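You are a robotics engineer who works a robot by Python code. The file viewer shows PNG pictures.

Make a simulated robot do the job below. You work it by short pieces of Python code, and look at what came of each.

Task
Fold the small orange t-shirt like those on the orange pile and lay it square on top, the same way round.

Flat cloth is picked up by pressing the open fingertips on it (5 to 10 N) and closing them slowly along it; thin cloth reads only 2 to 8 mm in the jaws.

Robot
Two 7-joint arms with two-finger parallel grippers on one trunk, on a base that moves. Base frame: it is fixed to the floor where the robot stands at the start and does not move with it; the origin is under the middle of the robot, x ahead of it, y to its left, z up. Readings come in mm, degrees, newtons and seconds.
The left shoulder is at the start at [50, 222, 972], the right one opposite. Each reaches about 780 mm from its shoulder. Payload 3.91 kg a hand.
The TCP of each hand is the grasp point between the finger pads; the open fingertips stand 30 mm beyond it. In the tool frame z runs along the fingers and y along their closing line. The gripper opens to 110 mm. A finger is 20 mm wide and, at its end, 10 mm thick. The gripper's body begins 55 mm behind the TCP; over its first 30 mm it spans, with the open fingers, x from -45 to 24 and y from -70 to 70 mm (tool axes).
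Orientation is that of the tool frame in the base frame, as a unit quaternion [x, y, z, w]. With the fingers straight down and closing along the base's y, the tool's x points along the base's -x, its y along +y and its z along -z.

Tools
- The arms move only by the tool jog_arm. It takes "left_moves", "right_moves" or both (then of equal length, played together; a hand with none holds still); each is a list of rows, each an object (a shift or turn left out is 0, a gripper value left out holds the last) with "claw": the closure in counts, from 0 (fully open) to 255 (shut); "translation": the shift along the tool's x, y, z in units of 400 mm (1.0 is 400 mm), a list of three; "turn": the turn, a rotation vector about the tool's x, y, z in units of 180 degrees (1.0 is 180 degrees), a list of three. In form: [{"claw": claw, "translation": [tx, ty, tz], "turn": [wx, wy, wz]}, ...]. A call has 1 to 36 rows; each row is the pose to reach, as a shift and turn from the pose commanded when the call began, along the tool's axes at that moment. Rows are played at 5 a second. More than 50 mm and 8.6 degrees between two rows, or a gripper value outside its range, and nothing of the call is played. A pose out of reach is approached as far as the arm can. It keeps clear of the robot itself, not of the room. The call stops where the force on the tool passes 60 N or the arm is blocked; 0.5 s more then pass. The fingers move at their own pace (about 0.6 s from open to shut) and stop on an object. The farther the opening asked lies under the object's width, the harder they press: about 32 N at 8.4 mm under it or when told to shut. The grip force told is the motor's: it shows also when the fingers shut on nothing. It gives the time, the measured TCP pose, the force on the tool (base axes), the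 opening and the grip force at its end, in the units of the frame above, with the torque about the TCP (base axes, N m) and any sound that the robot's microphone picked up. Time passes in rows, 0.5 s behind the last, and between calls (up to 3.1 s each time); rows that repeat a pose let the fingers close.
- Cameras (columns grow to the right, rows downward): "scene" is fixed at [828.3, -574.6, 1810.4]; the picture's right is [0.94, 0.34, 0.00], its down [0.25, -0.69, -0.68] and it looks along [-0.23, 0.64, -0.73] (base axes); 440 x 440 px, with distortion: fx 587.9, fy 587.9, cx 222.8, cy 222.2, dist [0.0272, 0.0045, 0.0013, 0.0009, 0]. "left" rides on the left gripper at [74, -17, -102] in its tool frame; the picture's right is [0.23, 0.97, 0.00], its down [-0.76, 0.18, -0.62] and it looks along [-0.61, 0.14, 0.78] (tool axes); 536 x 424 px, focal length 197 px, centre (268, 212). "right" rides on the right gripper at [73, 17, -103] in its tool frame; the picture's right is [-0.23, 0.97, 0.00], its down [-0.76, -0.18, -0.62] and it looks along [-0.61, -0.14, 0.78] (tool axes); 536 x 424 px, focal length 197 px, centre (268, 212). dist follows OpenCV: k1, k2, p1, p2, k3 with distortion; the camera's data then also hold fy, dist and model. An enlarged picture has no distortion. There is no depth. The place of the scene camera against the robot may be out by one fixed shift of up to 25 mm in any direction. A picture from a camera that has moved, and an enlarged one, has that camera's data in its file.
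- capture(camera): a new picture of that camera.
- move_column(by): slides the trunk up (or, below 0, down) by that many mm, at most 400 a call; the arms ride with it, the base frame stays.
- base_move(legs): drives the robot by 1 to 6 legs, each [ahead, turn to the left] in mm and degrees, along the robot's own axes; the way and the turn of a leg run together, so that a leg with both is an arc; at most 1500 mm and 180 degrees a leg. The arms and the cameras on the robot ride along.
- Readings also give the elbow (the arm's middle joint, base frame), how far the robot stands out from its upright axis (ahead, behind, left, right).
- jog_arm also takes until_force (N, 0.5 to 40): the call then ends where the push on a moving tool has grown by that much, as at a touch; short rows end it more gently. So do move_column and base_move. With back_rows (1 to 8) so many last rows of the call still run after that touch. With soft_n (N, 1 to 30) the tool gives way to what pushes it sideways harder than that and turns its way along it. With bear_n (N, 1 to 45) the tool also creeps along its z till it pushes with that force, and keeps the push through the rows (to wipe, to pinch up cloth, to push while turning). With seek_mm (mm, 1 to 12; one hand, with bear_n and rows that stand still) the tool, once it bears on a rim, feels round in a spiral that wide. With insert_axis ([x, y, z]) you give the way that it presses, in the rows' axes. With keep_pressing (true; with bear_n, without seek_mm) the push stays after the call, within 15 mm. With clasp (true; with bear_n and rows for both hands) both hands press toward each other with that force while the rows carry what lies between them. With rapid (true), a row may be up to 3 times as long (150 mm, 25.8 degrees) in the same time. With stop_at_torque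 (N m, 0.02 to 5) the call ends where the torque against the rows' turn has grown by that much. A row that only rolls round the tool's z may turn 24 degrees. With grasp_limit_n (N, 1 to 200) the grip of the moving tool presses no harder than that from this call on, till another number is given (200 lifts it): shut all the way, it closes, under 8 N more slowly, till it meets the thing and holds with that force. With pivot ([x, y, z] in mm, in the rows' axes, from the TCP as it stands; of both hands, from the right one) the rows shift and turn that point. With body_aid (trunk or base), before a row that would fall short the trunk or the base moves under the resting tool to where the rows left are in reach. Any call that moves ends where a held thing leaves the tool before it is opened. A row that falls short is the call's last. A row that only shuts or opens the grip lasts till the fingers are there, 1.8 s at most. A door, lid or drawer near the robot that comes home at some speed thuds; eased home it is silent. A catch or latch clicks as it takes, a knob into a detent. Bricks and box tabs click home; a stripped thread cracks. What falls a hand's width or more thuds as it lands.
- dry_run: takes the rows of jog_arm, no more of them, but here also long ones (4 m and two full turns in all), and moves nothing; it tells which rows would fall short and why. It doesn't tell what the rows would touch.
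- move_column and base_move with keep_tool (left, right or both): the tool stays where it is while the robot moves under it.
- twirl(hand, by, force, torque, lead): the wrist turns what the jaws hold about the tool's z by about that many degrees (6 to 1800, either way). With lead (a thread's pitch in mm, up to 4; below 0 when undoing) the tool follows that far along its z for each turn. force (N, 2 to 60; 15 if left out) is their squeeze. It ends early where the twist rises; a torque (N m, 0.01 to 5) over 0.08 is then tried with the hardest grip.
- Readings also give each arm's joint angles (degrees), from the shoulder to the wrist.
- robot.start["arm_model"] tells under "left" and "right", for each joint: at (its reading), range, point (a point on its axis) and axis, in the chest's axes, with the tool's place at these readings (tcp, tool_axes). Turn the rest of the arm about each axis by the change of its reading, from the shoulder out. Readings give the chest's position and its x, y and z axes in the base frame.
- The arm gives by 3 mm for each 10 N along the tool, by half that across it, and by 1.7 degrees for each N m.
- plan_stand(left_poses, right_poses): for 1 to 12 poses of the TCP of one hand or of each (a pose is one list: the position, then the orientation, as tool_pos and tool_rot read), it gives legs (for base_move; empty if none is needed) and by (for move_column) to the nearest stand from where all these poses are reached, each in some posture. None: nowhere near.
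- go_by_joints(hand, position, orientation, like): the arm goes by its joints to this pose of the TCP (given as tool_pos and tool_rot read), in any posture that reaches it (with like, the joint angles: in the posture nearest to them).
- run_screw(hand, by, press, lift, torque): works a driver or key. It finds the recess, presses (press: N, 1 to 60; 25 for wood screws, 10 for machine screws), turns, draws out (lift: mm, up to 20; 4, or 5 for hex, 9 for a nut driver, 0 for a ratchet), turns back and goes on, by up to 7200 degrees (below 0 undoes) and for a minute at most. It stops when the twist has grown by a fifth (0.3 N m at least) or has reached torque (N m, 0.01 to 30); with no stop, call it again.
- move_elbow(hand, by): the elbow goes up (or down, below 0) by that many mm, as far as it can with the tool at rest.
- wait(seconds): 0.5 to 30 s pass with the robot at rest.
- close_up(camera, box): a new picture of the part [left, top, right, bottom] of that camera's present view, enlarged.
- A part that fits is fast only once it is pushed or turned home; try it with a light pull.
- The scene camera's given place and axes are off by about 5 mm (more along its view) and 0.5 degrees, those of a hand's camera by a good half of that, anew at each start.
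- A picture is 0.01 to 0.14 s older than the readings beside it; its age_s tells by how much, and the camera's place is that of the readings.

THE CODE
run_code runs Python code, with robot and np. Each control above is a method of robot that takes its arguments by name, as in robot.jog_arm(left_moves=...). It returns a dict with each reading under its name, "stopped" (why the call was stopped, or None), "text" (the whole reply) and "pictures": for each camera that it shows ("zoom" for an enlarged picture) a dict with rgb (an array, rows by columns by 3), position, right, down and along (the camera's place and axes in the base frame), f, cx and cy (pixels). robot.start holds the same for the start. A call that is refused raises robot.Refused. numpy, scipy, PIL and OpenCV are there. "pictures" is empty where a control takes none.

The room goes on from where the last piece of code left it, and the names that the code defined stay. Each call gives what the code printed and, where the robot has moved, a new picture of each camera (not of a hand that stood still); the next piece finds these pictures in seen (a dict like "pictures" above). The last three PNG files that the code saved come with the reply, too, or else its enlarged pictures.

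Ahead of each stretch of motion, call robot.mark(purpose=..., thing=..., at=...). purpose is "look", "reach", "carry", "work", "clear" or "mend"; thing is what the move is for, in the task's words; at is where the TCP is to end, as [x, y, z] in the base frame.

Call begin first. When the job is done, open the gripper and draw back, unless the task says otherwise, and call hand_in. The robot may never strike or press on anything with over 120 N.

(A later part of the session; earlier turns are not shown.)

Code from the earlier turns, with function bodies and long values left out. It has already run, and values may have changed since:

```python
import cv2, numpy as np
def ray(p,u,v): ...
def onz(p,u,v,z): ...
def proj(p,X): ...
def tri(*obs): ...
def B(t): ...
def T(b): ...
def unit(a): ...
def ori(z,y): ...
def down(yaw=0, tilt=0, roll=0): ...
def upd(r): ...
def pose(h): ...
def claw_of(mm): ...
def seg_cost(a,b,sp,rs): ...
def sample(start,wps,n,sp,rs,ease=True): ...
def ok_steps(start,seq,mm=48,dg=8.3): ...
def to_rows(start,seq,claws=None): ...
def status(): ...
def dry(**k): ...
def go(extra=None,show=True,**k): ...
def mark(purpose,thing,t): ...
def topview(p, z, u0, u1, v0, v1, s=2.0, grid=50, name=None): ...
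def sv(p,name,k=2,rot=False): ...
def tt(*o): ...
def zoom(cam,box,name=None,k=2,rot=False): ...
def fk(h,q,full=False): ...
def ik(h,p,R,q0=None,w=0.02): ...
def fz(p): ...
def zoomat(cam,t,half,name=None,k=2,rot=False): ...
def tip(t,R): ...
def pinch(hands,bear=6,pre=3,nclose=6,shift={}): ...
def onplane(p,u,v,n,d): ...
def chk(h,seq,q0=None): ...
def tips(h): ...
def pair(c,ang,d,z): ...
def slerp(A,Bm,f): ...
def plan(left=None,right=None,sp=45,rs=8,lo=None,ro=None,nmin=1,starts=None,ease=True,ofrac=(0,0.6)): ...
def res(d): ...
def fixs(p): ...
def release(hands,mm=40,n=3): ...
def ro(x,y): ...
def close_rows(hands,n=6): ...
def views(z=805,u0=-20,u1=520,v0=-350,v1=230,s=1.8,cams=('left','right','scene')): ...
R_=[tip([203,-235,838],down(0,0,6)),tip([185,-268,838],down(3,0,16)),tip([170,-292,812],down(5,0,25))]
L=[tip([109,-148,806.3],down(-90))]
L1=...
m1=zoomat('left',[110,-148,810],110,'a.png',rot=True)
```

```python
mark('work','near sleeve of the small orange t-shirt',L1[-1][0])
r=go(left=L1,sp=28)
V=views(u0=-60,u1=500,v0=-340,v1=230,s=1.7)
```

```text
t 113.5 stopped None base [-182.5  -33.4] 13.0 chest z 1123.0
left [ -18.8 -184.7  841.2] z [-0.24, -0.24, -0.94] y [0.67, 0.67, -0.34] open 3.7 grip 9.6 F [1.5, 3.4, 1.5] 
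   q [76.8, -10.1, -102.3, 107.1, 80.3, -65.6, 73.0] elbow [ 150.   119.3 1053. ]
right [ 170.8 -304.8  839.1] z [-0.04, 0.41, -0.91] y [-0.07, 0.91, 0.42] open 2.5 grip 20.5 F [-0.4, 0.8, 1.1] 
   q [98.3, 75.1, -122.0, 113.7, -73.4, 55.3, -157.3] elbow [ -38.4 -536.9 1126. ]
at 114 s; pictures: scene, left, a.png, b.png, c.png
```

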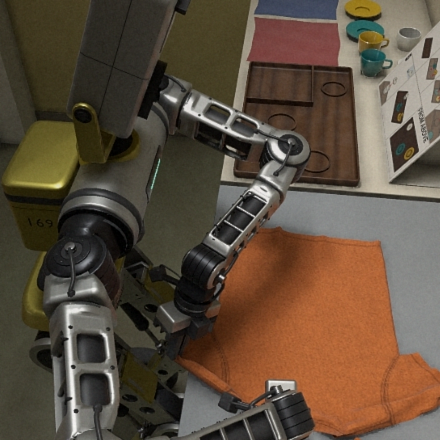

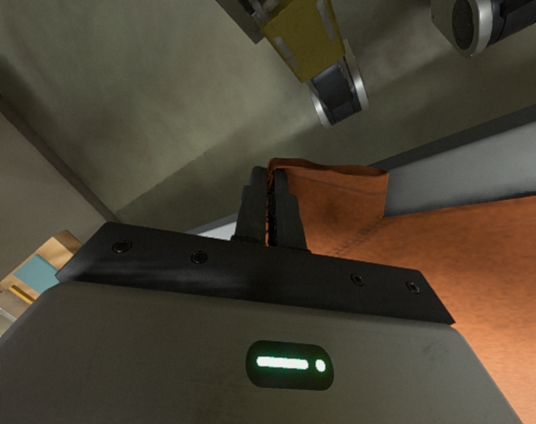

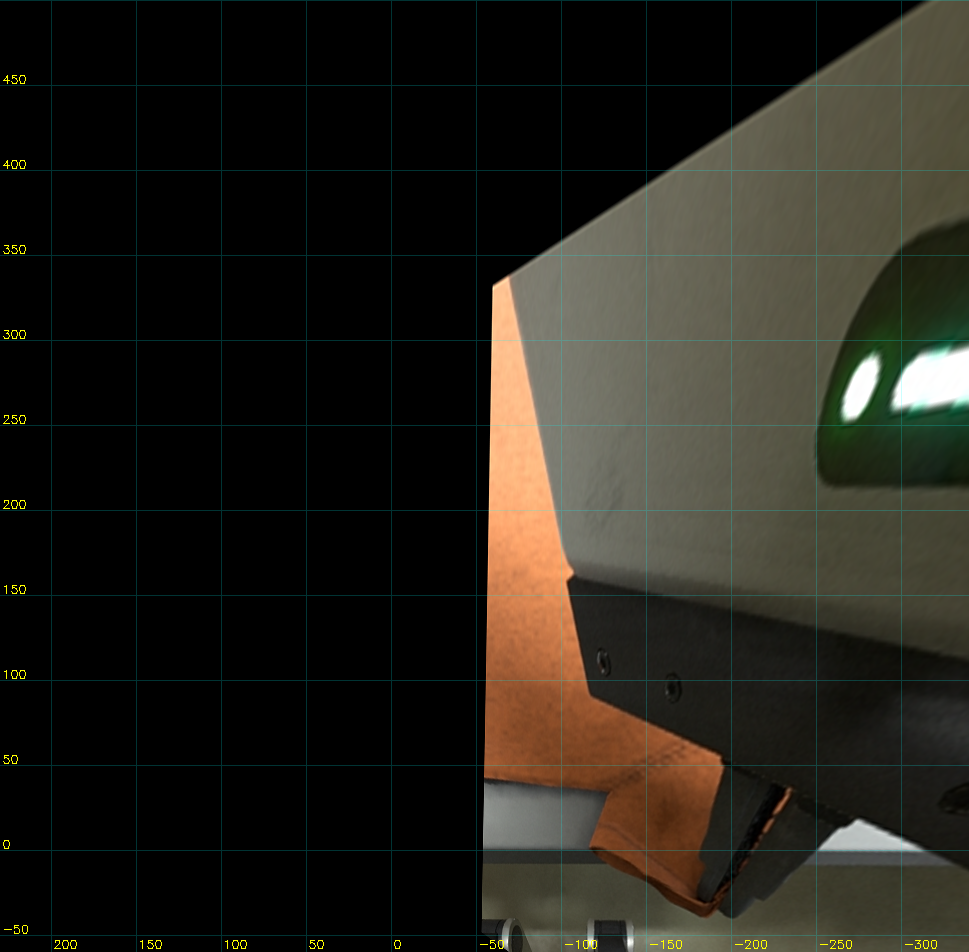

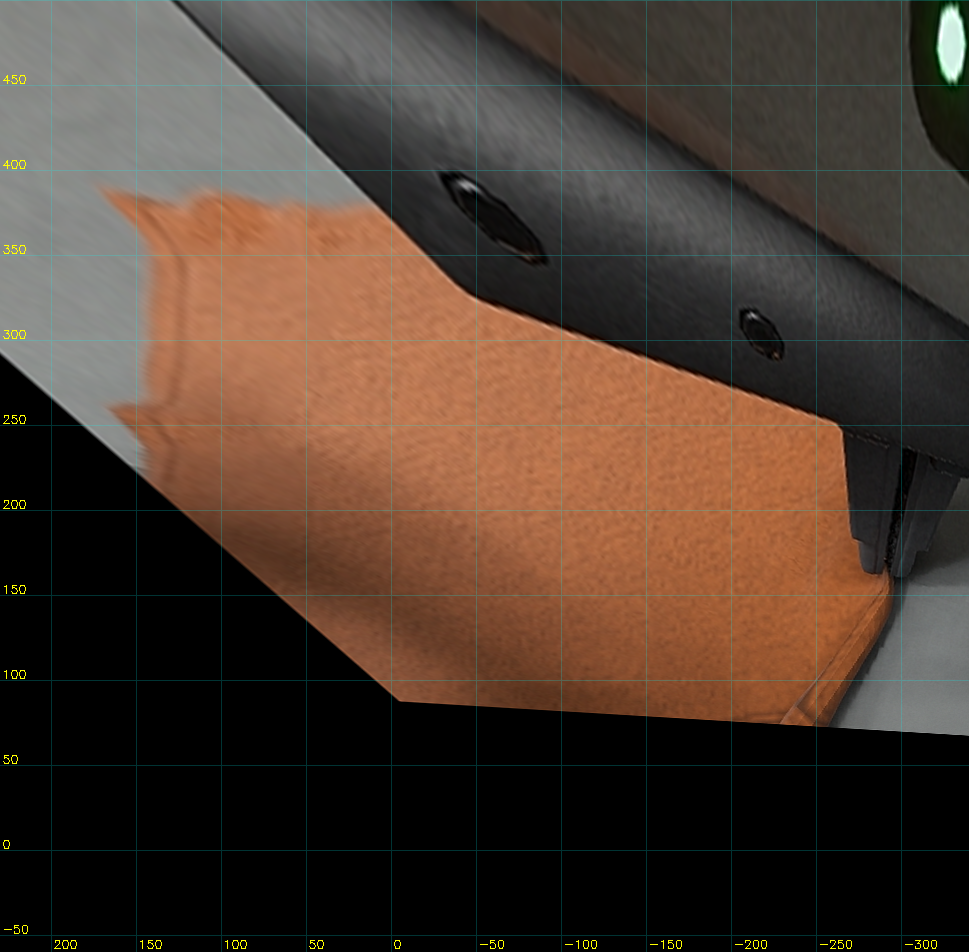

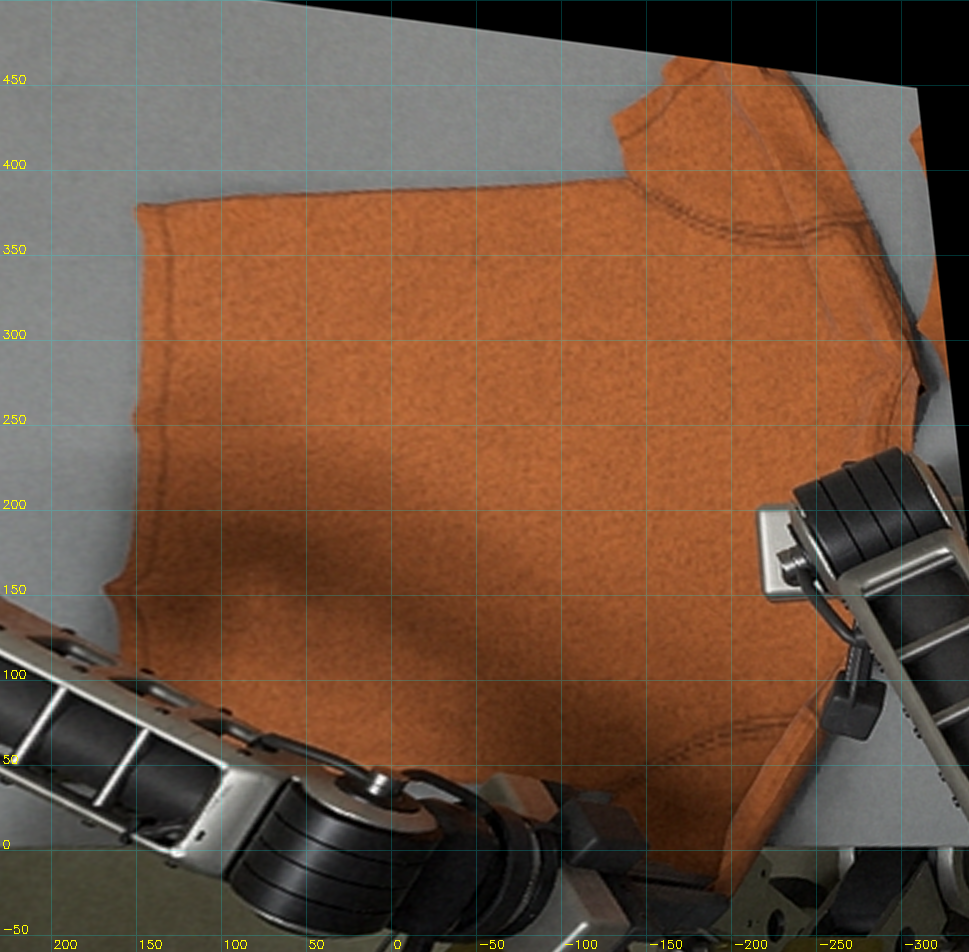

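```python
mark('clear','small orange t-shirt',[230,-290,1080])
release(['left','right'],24)
L=[tip([-28,-192,850],down(-45,0,-20)),tip([40,-100,960],down(-45,0,-8)),tip([130,60,1080],down(-45,-5))]
R_=[tip([169,-312,825],down(5,0,25)),tip([175,-315,930],down(0,0,12)),tip([150,-250,1080],down(0,-3))]
dry(left=L,right=R_)
r=go(left=L,right=R_)
V=views(u0=-60,u1=520,v0=-350,v1=220,s=1.7)
```

```text
12 rows; every row is in reach
t 117.4 stopped None base [-182.5  -33.4] 13.0 chest z 1123.1
left [ 133.7   57.9 1109.8] z [-0.07, 0.06, -1.0] y [0.71, 0.7, -0.0] open 24.7 grip 0.0 F [1.5, 2.1, 0.3] 
   q [116.9, 31.0, -83.8, 112.5, 122.9, -102.6, 40.7] elbow [ 105.4  327.5 1245. ]
right [ 151.  -248.9 1110.2] z [-0.05, -0.0, -1.0] y [-0.0, 1.0, -0.0] open 24.5 grip 0.0 F [-1.6, 0.7, -0.6] 
   q [130.4, 55.5, -101.0, 116.7, -57.1, 101.5, -118.2] elbow [  10.4 -487.9 1240. ]
at 117 s; pictures: scene, right, left, a.png, b.png, c.png
```

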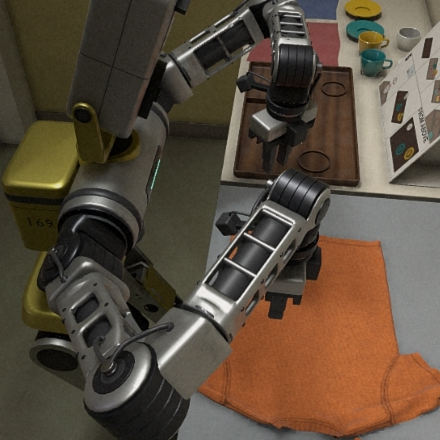

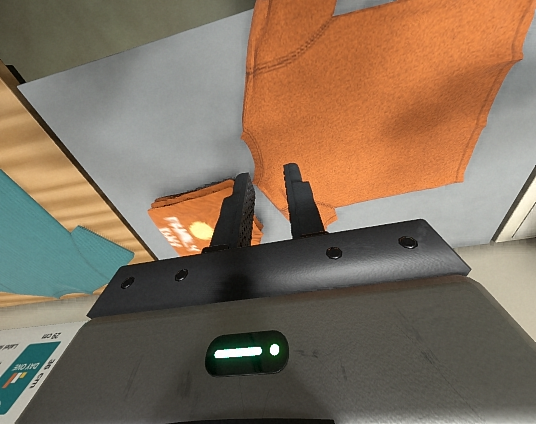

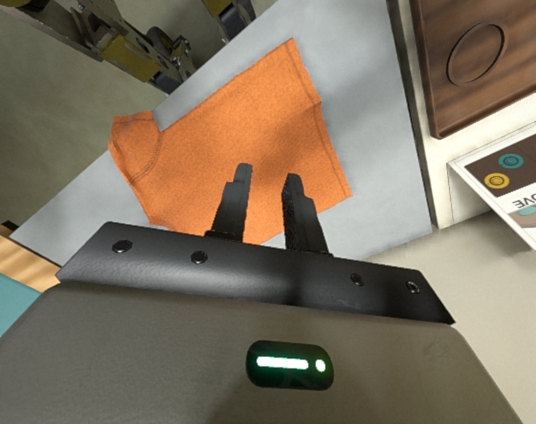

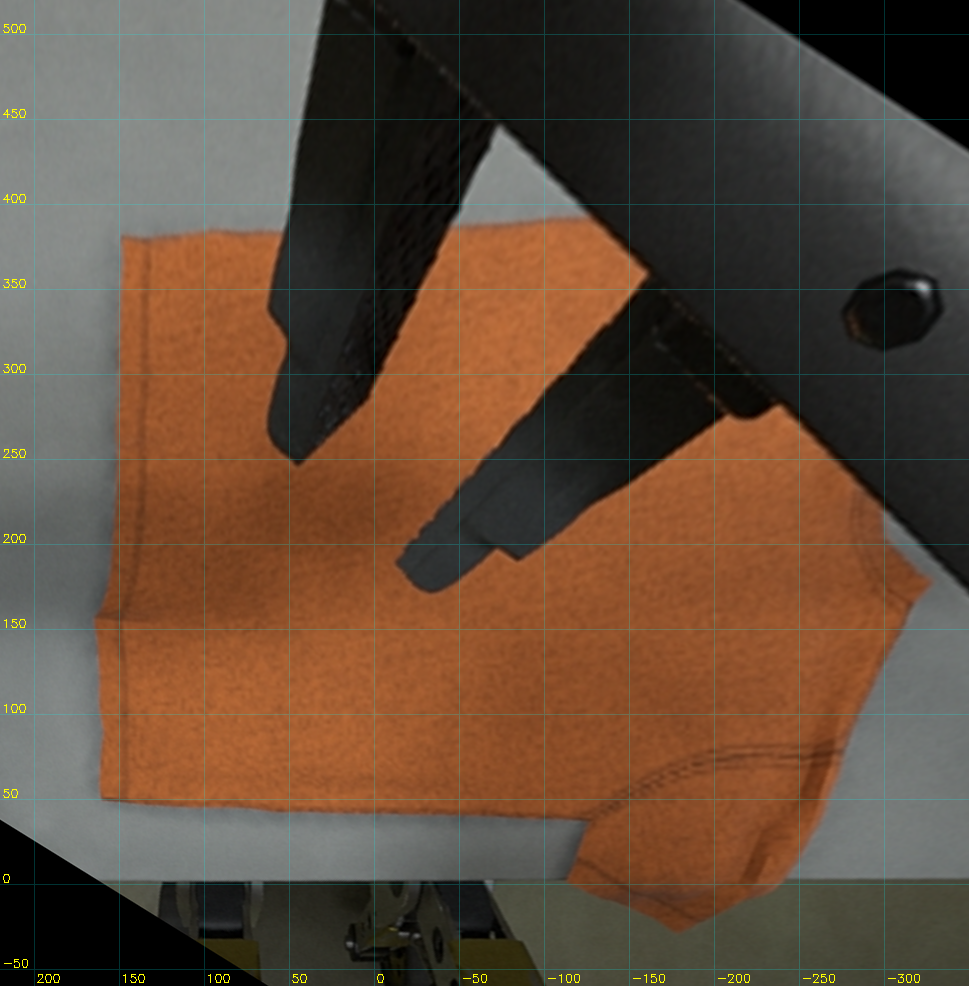

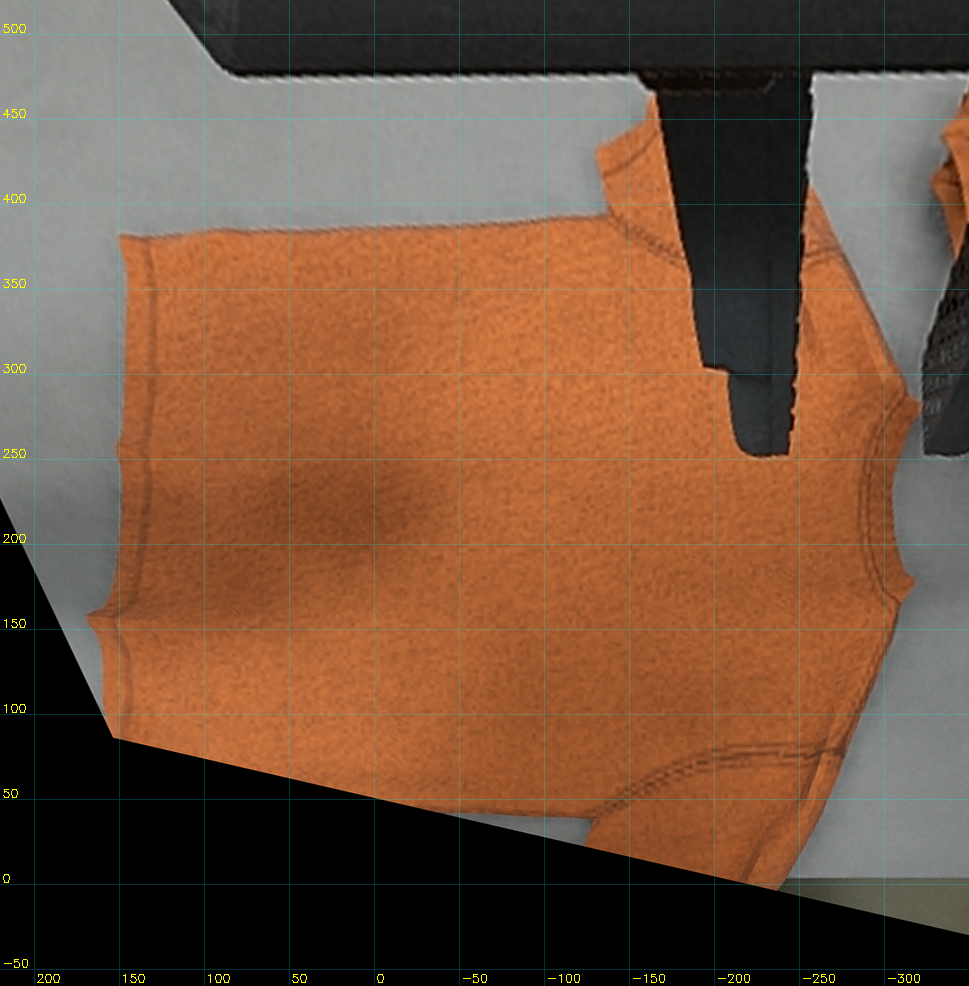

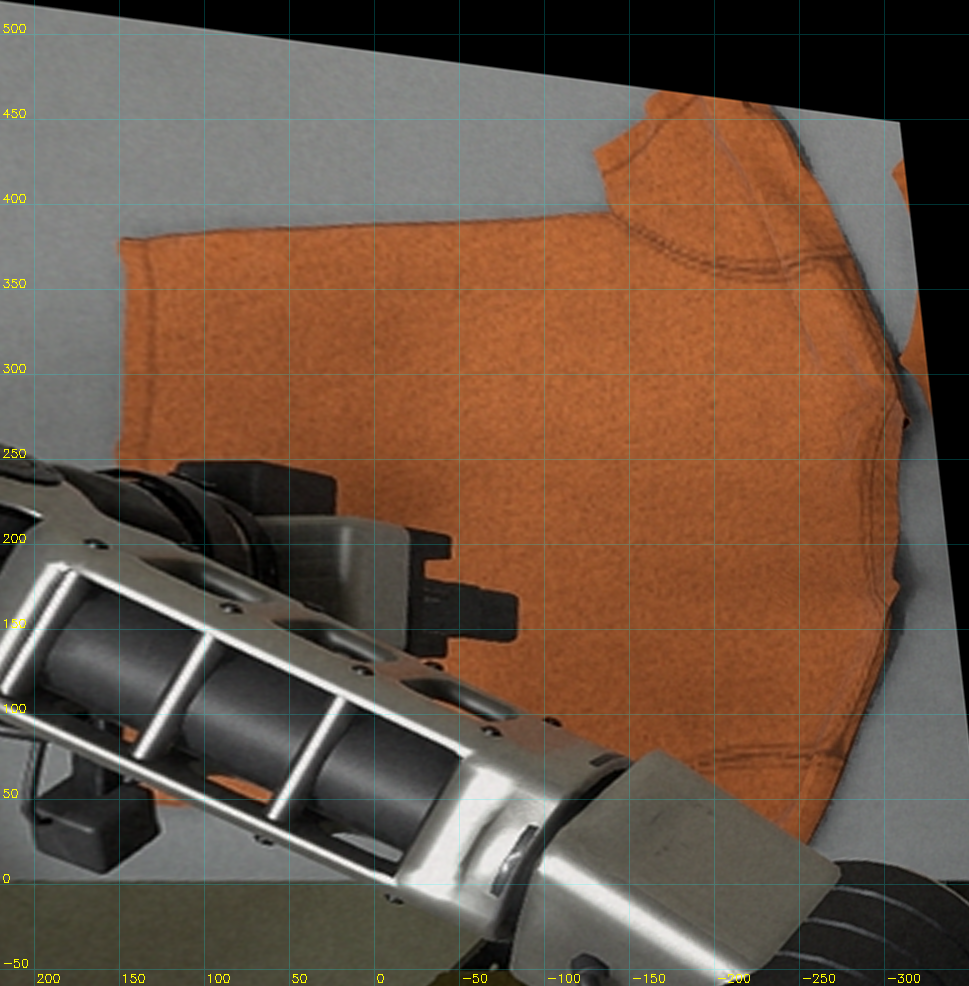

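```python
L=[tip([372,133,860],down(-90))];R_=[tip([455,-190,870],down(-48,24))]
dry(left=L+[tip([375,133,801],down(-90))],right=R_+[tip([478,-196,804],down(-48,24))])
mark('reach','far side of the small orange t-shirt',R_[-1][0])
r=go(left=L,right=R_,lo=36,ro=38)
m1=zoomat('left',[375,133,805],130);m2=zoomat('right',[470,-190,805],150,'c.png',rot=True)
topview(m1,804,310,430,70,190,s=5,grid=20,name='a.png');topview(m2,806,380,540,-280,-110,s=5,grid=20,name='b.png')
```

```text
13 rows; every row is in reach
t 119.8 stopped None base [-182.5  -33.4] 13.0 chest z 1123.5
left [372.9 133.  891. ] z [0.0, 0.0, -1.0] y [1.0, -0.0, 0.0] open 35.8 grip 0.0 F [-2.0, 2.6, -0.1] 
   q [87.4, 26.6, -94.0, 67.6, 89.6, -84.5, -48.9] elbow [ 144.4  305.7 1110. ]
right [ 447.  -180.5  896.9] z [0.27, -0.3, -0.91] y [0.74, 0.67, -0.0] open 37.4 grip 0.1 F [1.4, 0.1, -1.9] 
   q [95.9, 8.2, -117.5, 50.9, -92.9, 73.5, -87.1] elbow [ 164.4 -279.1 1145. ]
at 120 s; pictures: scene, right, left, c.png, a.png, b.png
```

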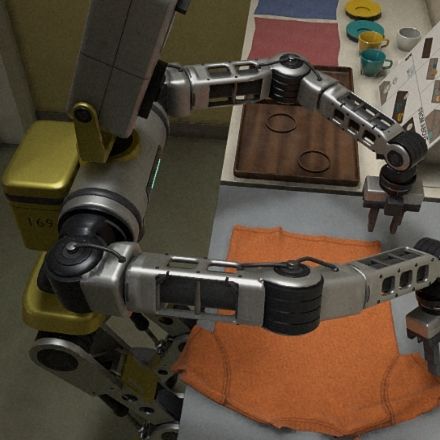

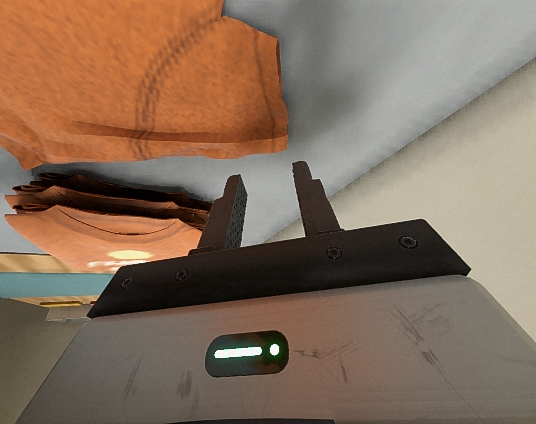

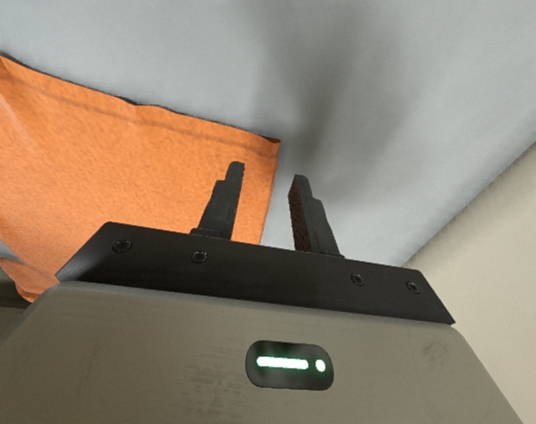

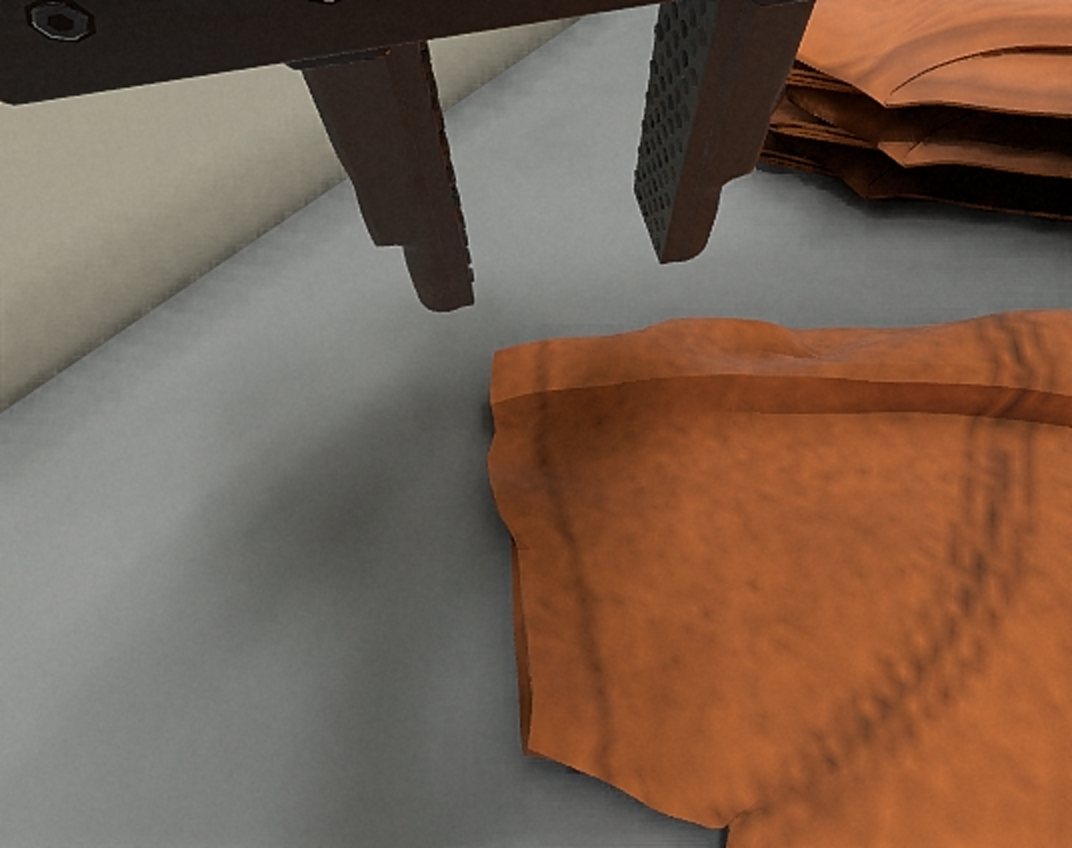

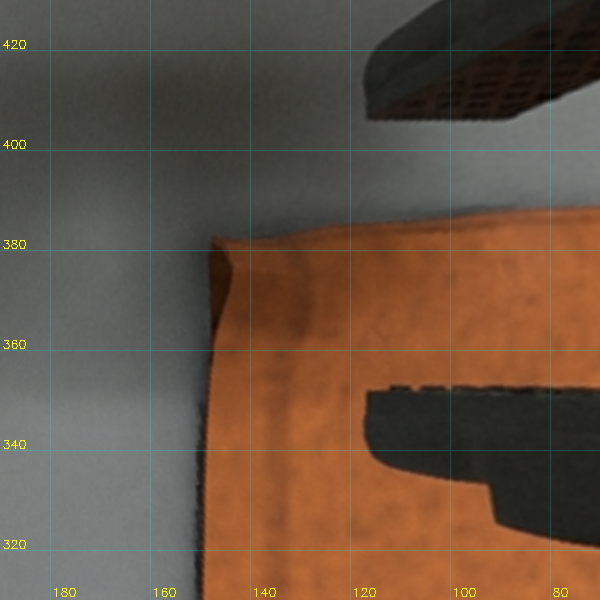

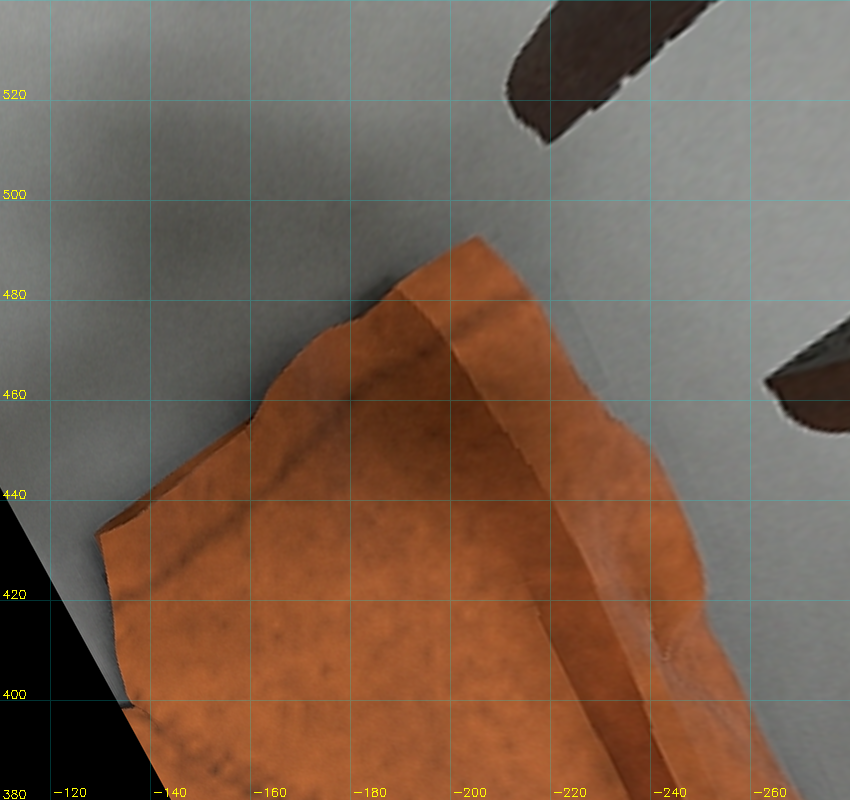

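```python
L=[tip([377,134,801],down(-90))];R_=[tip([473,-189,804],down(-50,23))]
mark('reach','far side of the small orange t-shirt',R_[-1][0])
r=go(left=L,right=R_,sp=20)
r=close_rows(['left','right'],5)
m1=zoomat('left',[377,134,805],100,'a.png',rot=True);m2=zoomat('right',[473,-189,805],100,'b.png',rot=True)
```

```text
t 120.9 stopped None base [-182.5  -33.4] 13.0 chest z 1123.3
left [376.8 133.4 832.8] z [0.0, 0.01, -1.0] y [1.0, -0.0, 0.0] open 35.6 grip 0.0 F [1.0, 2.4, 3.5] 
   q [82.1, 24.3, -96.5, 62.7, 87.8, -78.2, -50.8] elbow [ 146.   295.1 1083. ]
right [ 465.3 -180.2  833.7] z [0.26, -0.3, -0.92] y [0.76, 0.64, 0.0] open 37.6 grip 0.1 F [0.2, -0.1, 1.7] 
   q [85.0, -0.1, -117.1, 30.0, -92.6, 68.9, -94.2] elbow [ 164.5 -235.9 1087.9]
t 127.8 stopped None base [-182.5  -33.4] 13.0 chest z 1123.1
left [376.8 133.6 833. ] z [0.0, 0.01, -1.0] y [1.0, 0.0, 0.0] open 2.6 grip 21.0 F [0.7, 0.9, 2.7] 
   q [82.1, 24.5, -96.5, 63.1, 87.6, -78.1, -50.5] elbow [ 146.2  296.1 1083. ]
right [ 465.1 -180.   833.7] z [0.25, -0.3, -0.92] y [0.77, 0.64, 0.0] open 2.8 grip 32.1 F [1.1, -0.4, 1.1] 
   q [85.2, 0.3, -117.1, 30.8, -92.7, 68.8, -93.8] elbow [ 164.  -237.9 1089. ]
at 128 s; pictures: scene, right, left, a.png, b.png
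```

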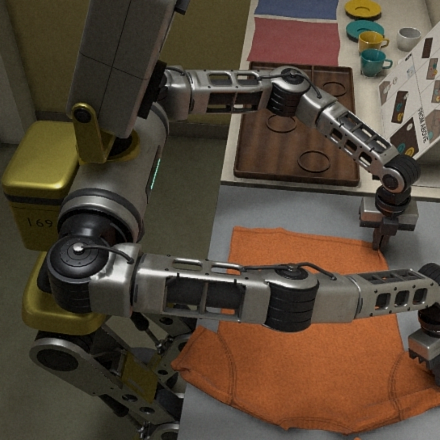

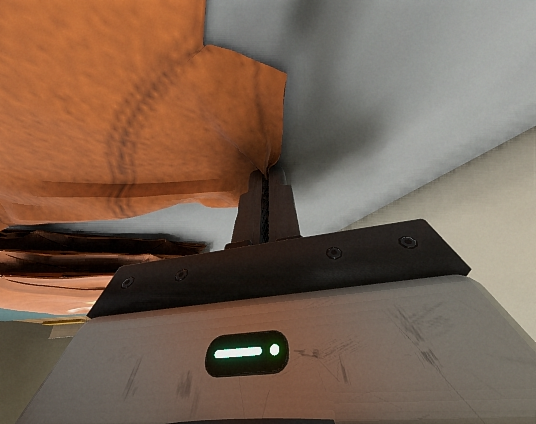

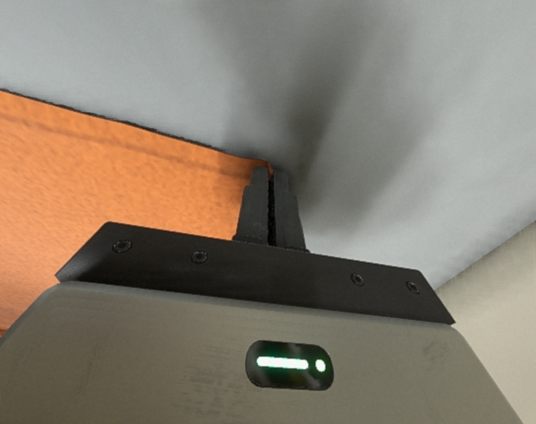

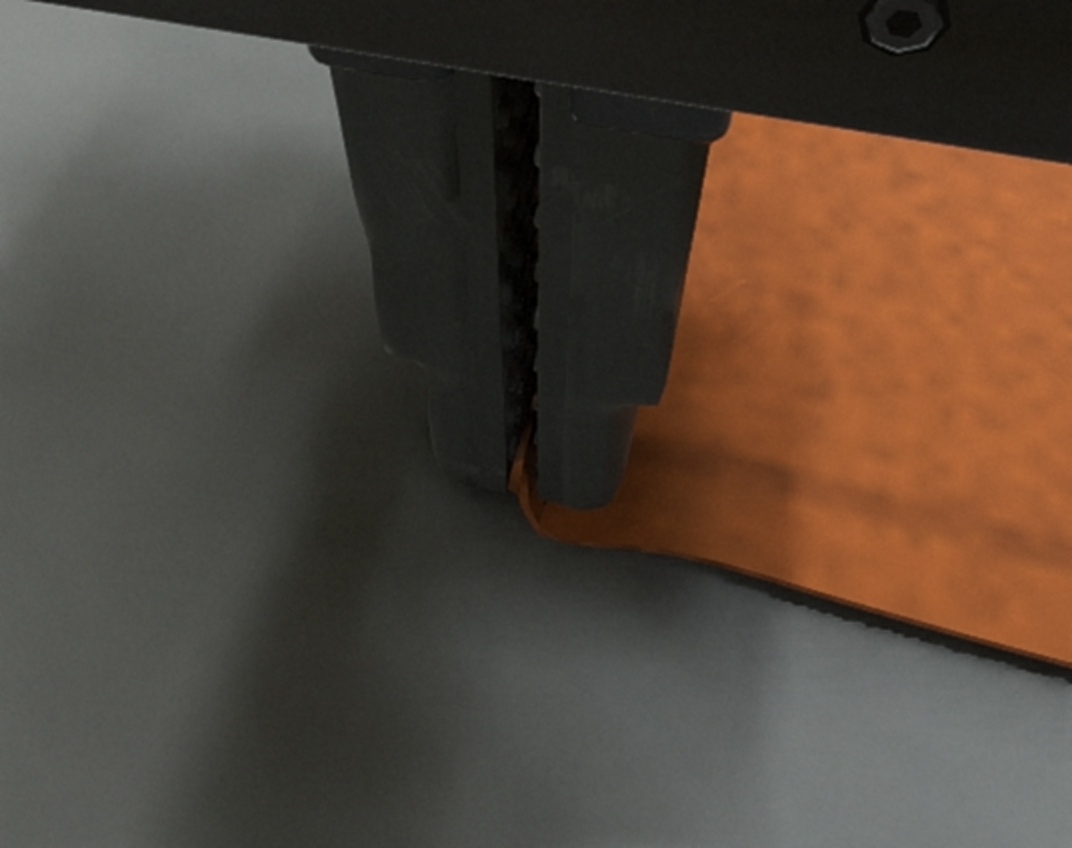

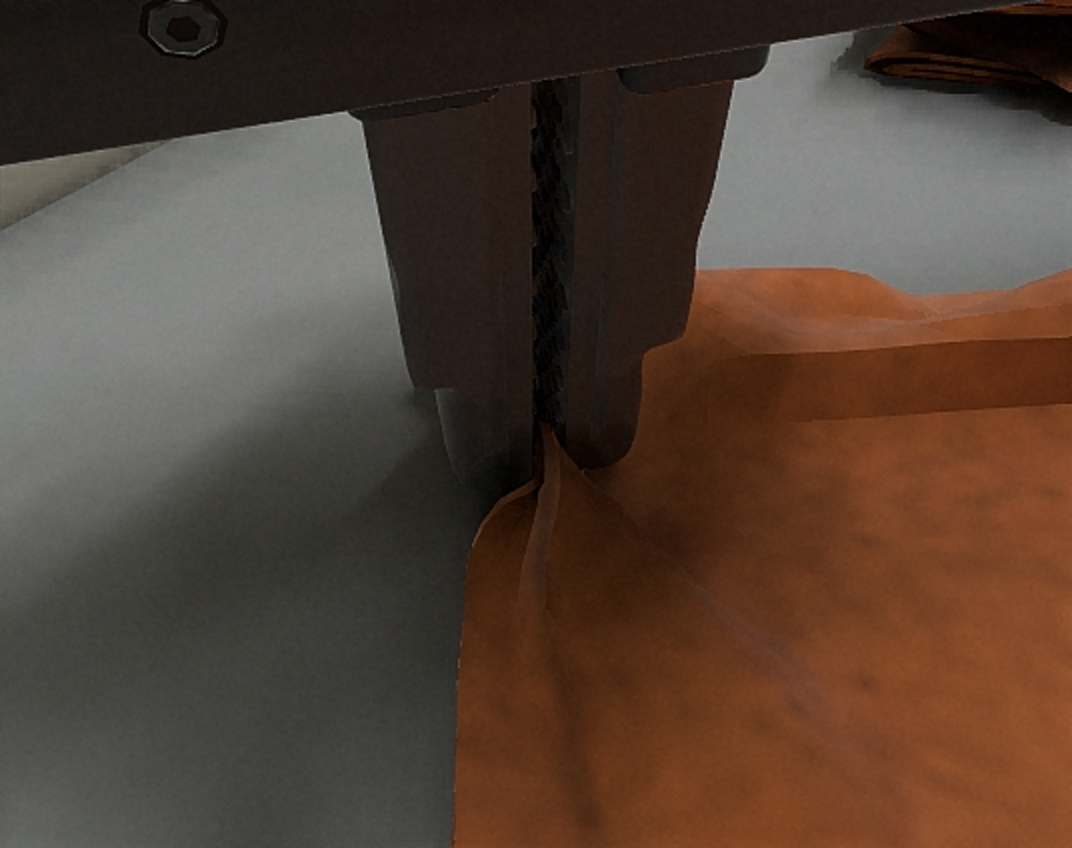

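```python
L=[tip([385,135,810],down(-90,0,1)),tip([426,142,810],down(-90,0,8))]
R_=[tip([481,-187,812],down(-51,22,2)),tip([513,-180,812],down(-56,20,14))]
print(R_[-1][1][:,2])
dry(left=L,right=R_,sp=12,rs=4)
mark('work','small orange t-shirt',R_[-1][0])
r=go(left=L,right=R_,sp=12,rs=4)
V=views(u0=-30,u1=540,v0=-350,v1=220,s=1.7)
```

```text
[ 0.4 -0.1 -0.9]
5 rows; every row is in reach
t 129.4 stopped None base [-182.5  -33.4] 13.0 chest z 1123.1
left [421.7 142.3 837.9] z [0.14, -0.0, -0.99] y [0.99, 0.0, 0.14] open 2.5 grip 20.4 F [-0.2, 2.4, 0.7] 
   q [81.9, 22.2, -95.1, 55.7, 83.6, -72.4, -54.7] elbow [ 149.7  284.9 1081. ]
right [ 502.2 -175.7  838.3] z [0.38, -0.14, -0.91] y [0.76, 0.61, 0.23] open 2.8 grip 32.0 F [-1.1, 0.4, -0.6] 
   q [83.3, 0.3, -112.7, 23.8, -90.7, 58.0, -96.4] elbow [ 163.1 -237.6 1081. ]
at 129 s; pictures: scene, right, left, a.png, b.png, c.png
```

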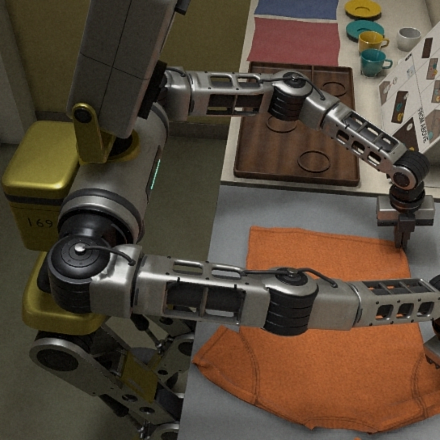

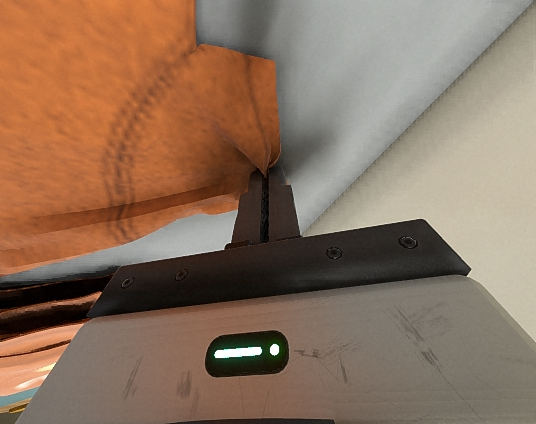

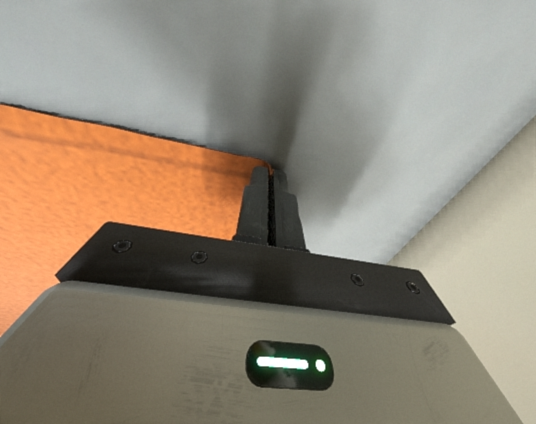

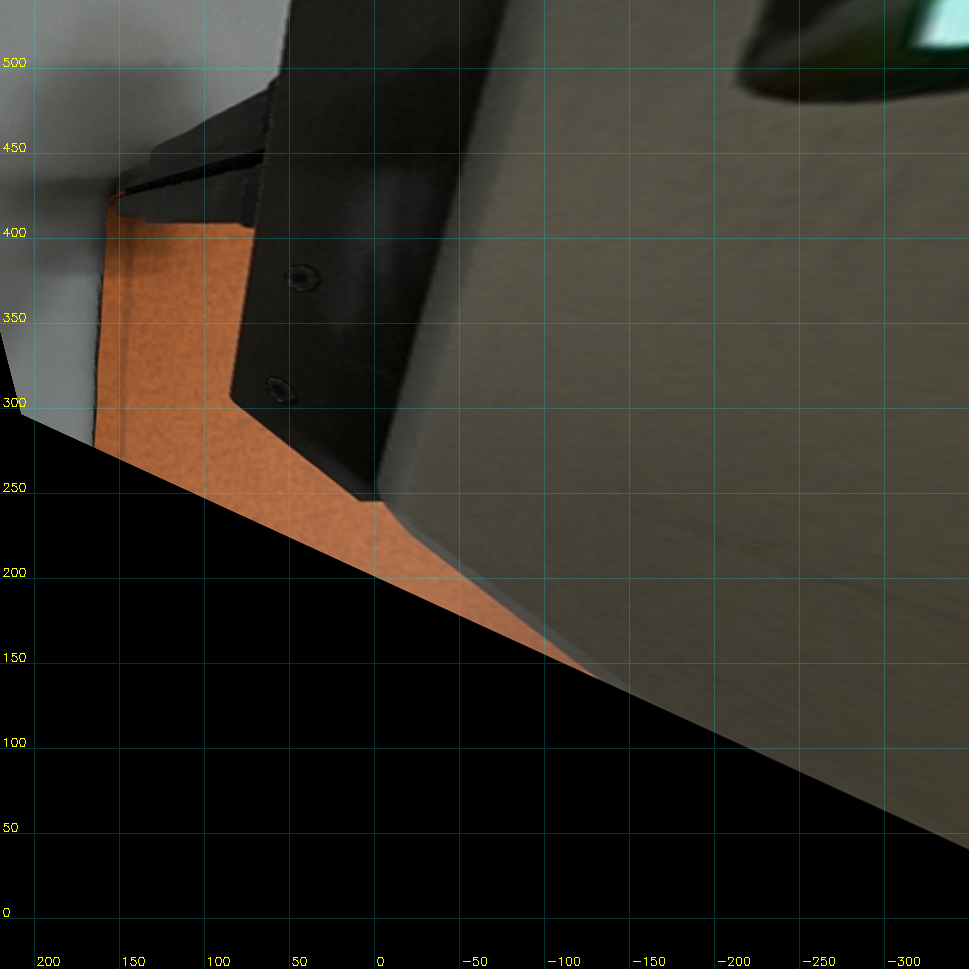

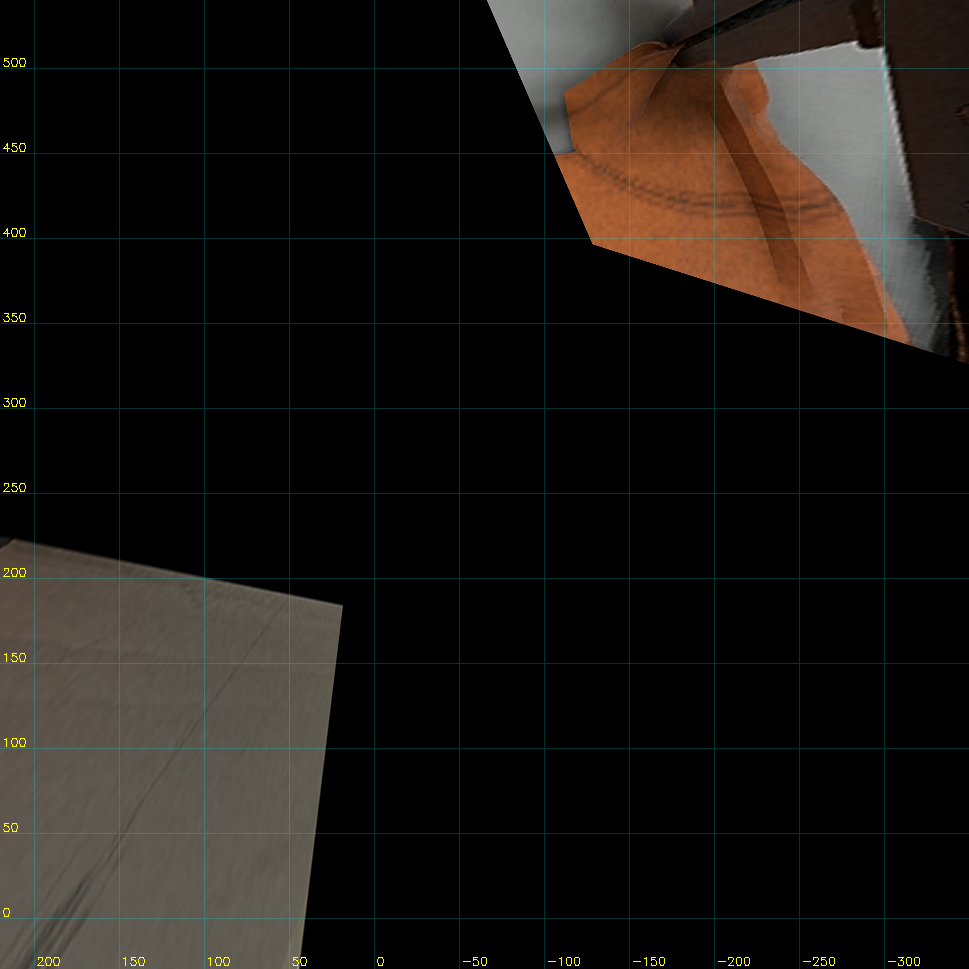

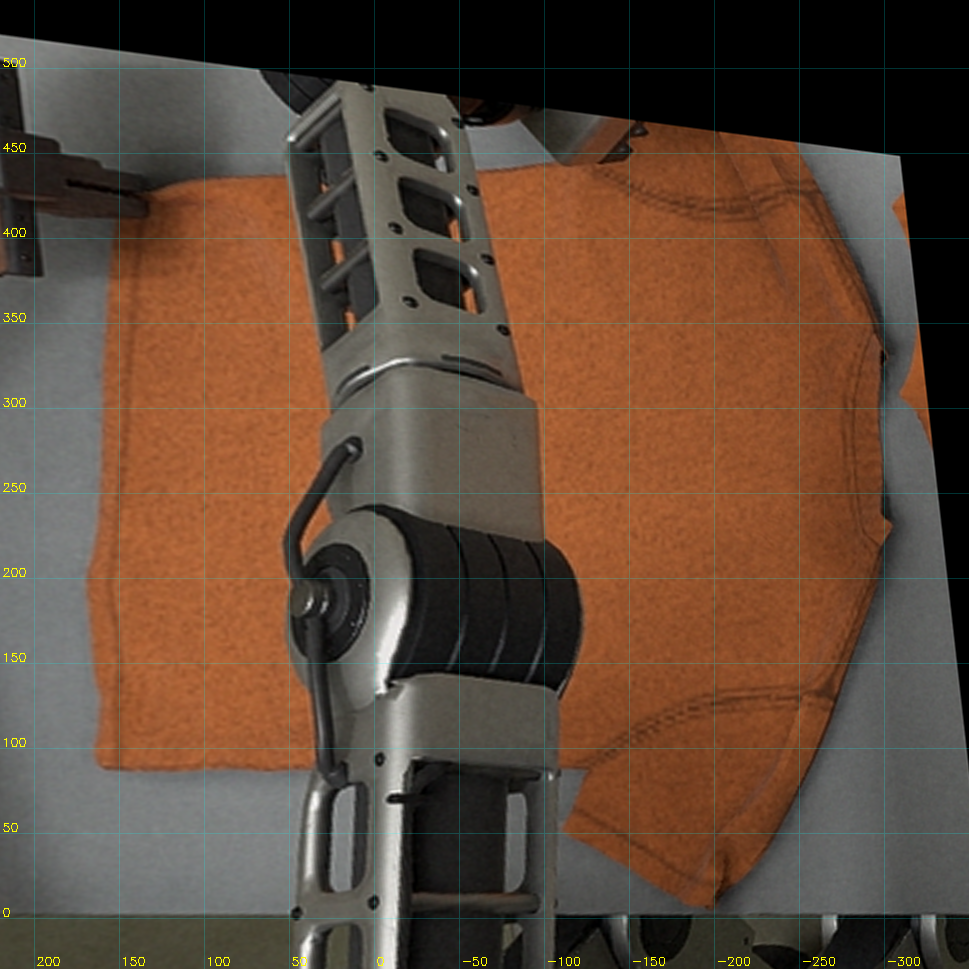

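```python
def arc(p0,p1,hgt,R0,R1,n=6):
    p0=np.array(p0,float);p1=np.array(p1,float);out=[]
    for i in range(1,n+1):
        t=np.pi*i/n;f=(1-np.cos(t))/2;p=p0+(p1-p0)*f;p[2]+=hgt*np.sin(t)
        out.append(tip(p,slerp(R0,R1,i/n)))
    return out
L=arc(tips('left'),[296,137,815],48,pose('left')[1],down(-88,0,25))
R_=arc(tips('right'),[233,-191,816],108,pose('right')[1],down(-122,0,25))
dry(left=L,right=R_,sp=28,rs=7)
mark('work','far side of the small orange t-shirt',R_[-1][0])
r=go(left=L,right=R_,sp=28,rs=7)
V=views(u0=-30,u1=480,v0=-350,v1=220,s=1.7,cams=('scene',))
```

```text
15 rows; every row is in reach
t 132.9 stopped None base [-182.5  -33.4] 13.0 chest z 1123.0
left [283.9 136.5 842.2] z [0.42, 0.01, -0.91] y [0.91, 0.03, 0.42] open 2.5 grip 20.5 F [-0.7, 1.3, 1.5] 
   q [83.2, 45.3, -103.5, 113.2, 52.6, -68.9, -10.2] elbow [  91.2  388.4 1092. ]
right [ 222.7 -185.1  842.3] z [0.36, -0.22, -0.91] y [0.77, -0.48, 0.42] open 2.6 grip 31.5 F [1.2, 0.0, -1.6] 
   q [100.7, 30.4, -125.0, 120.5, -119.4, 74.5, 39.4] elbow [ 130.5 -390.2 1161. ]
at 133 s; pictures: scene, right, left, a.png
```

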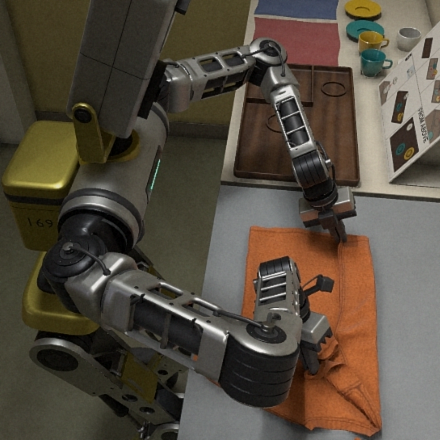

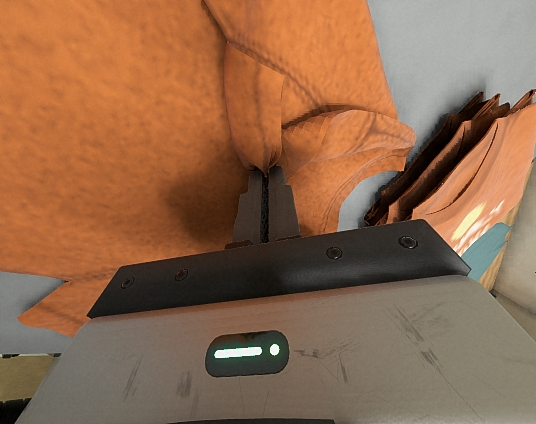

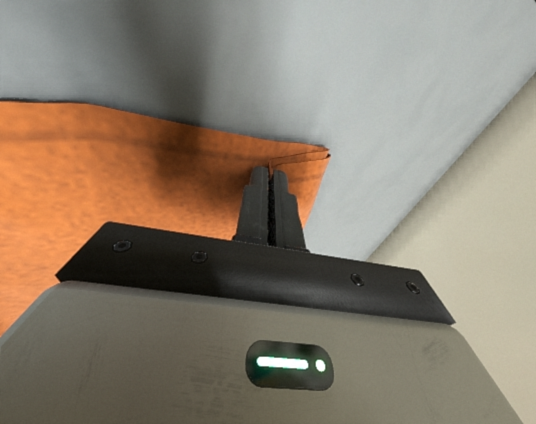

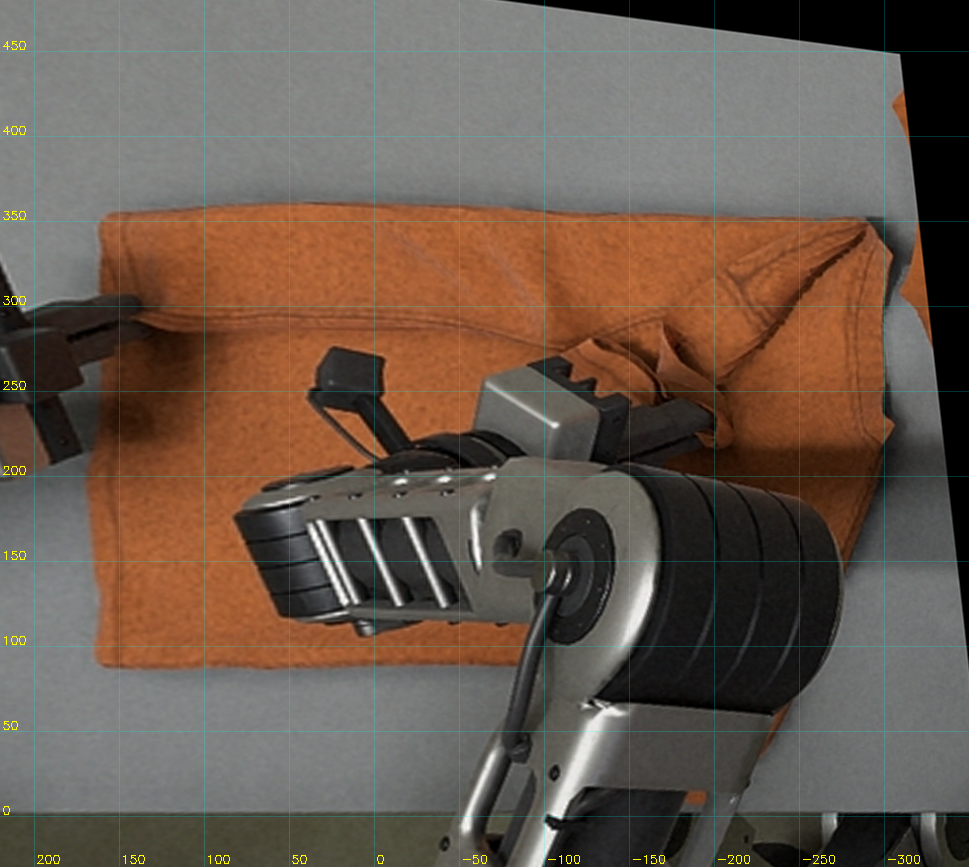

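```python
R_=[tip([265,-190,865],down(-112,0,20)),tip([370,-186,905],down(-92,5,12)),tip([460,-184,875],down(-72,14,12)),tip([503,-184,830],down(-62,18,14))]
dry(right=R_,sp=35)
mark('mend','far sleeve of the small orange t-shirt',R_[-1][0])
r=go(right=R_,sp=35)
V=views(u0=-30,u1=480,v0=-350,v1=220,s=1.7,cams=('scene',))
```

```text
12 rows; every row is in reach
t 135.8 stopped None base [-182.5  -33.4] 13.0 chest z 1122.4
left [284.2 136.3 842.8] z [0.42, 0.01, -0.91] y [0.91, 0.03, 0.42] open 2.6 grip 20.9 F [-0.7, 2.9, 1.2] 
   q [83.3, 45.4, -103.4, 113.2, 52.8, -69.0, -10.3] elbow [  91.2  388.4 1092. ]
right [ 491.7 -179.2  858.1] z [0.36, -0.15, -0.92] y [0.82, 0.52, 0.23] open 2.6 grip 32.2 F [-0.8, -0.6, -0.4] 
   q [87.8, 4.7, -114.5, 33.9, -90.1, 61.0, -85.5] elbow [ 165.9 -259.9 1103. ]
at 136 s; pictures: scene, right, a.png
```

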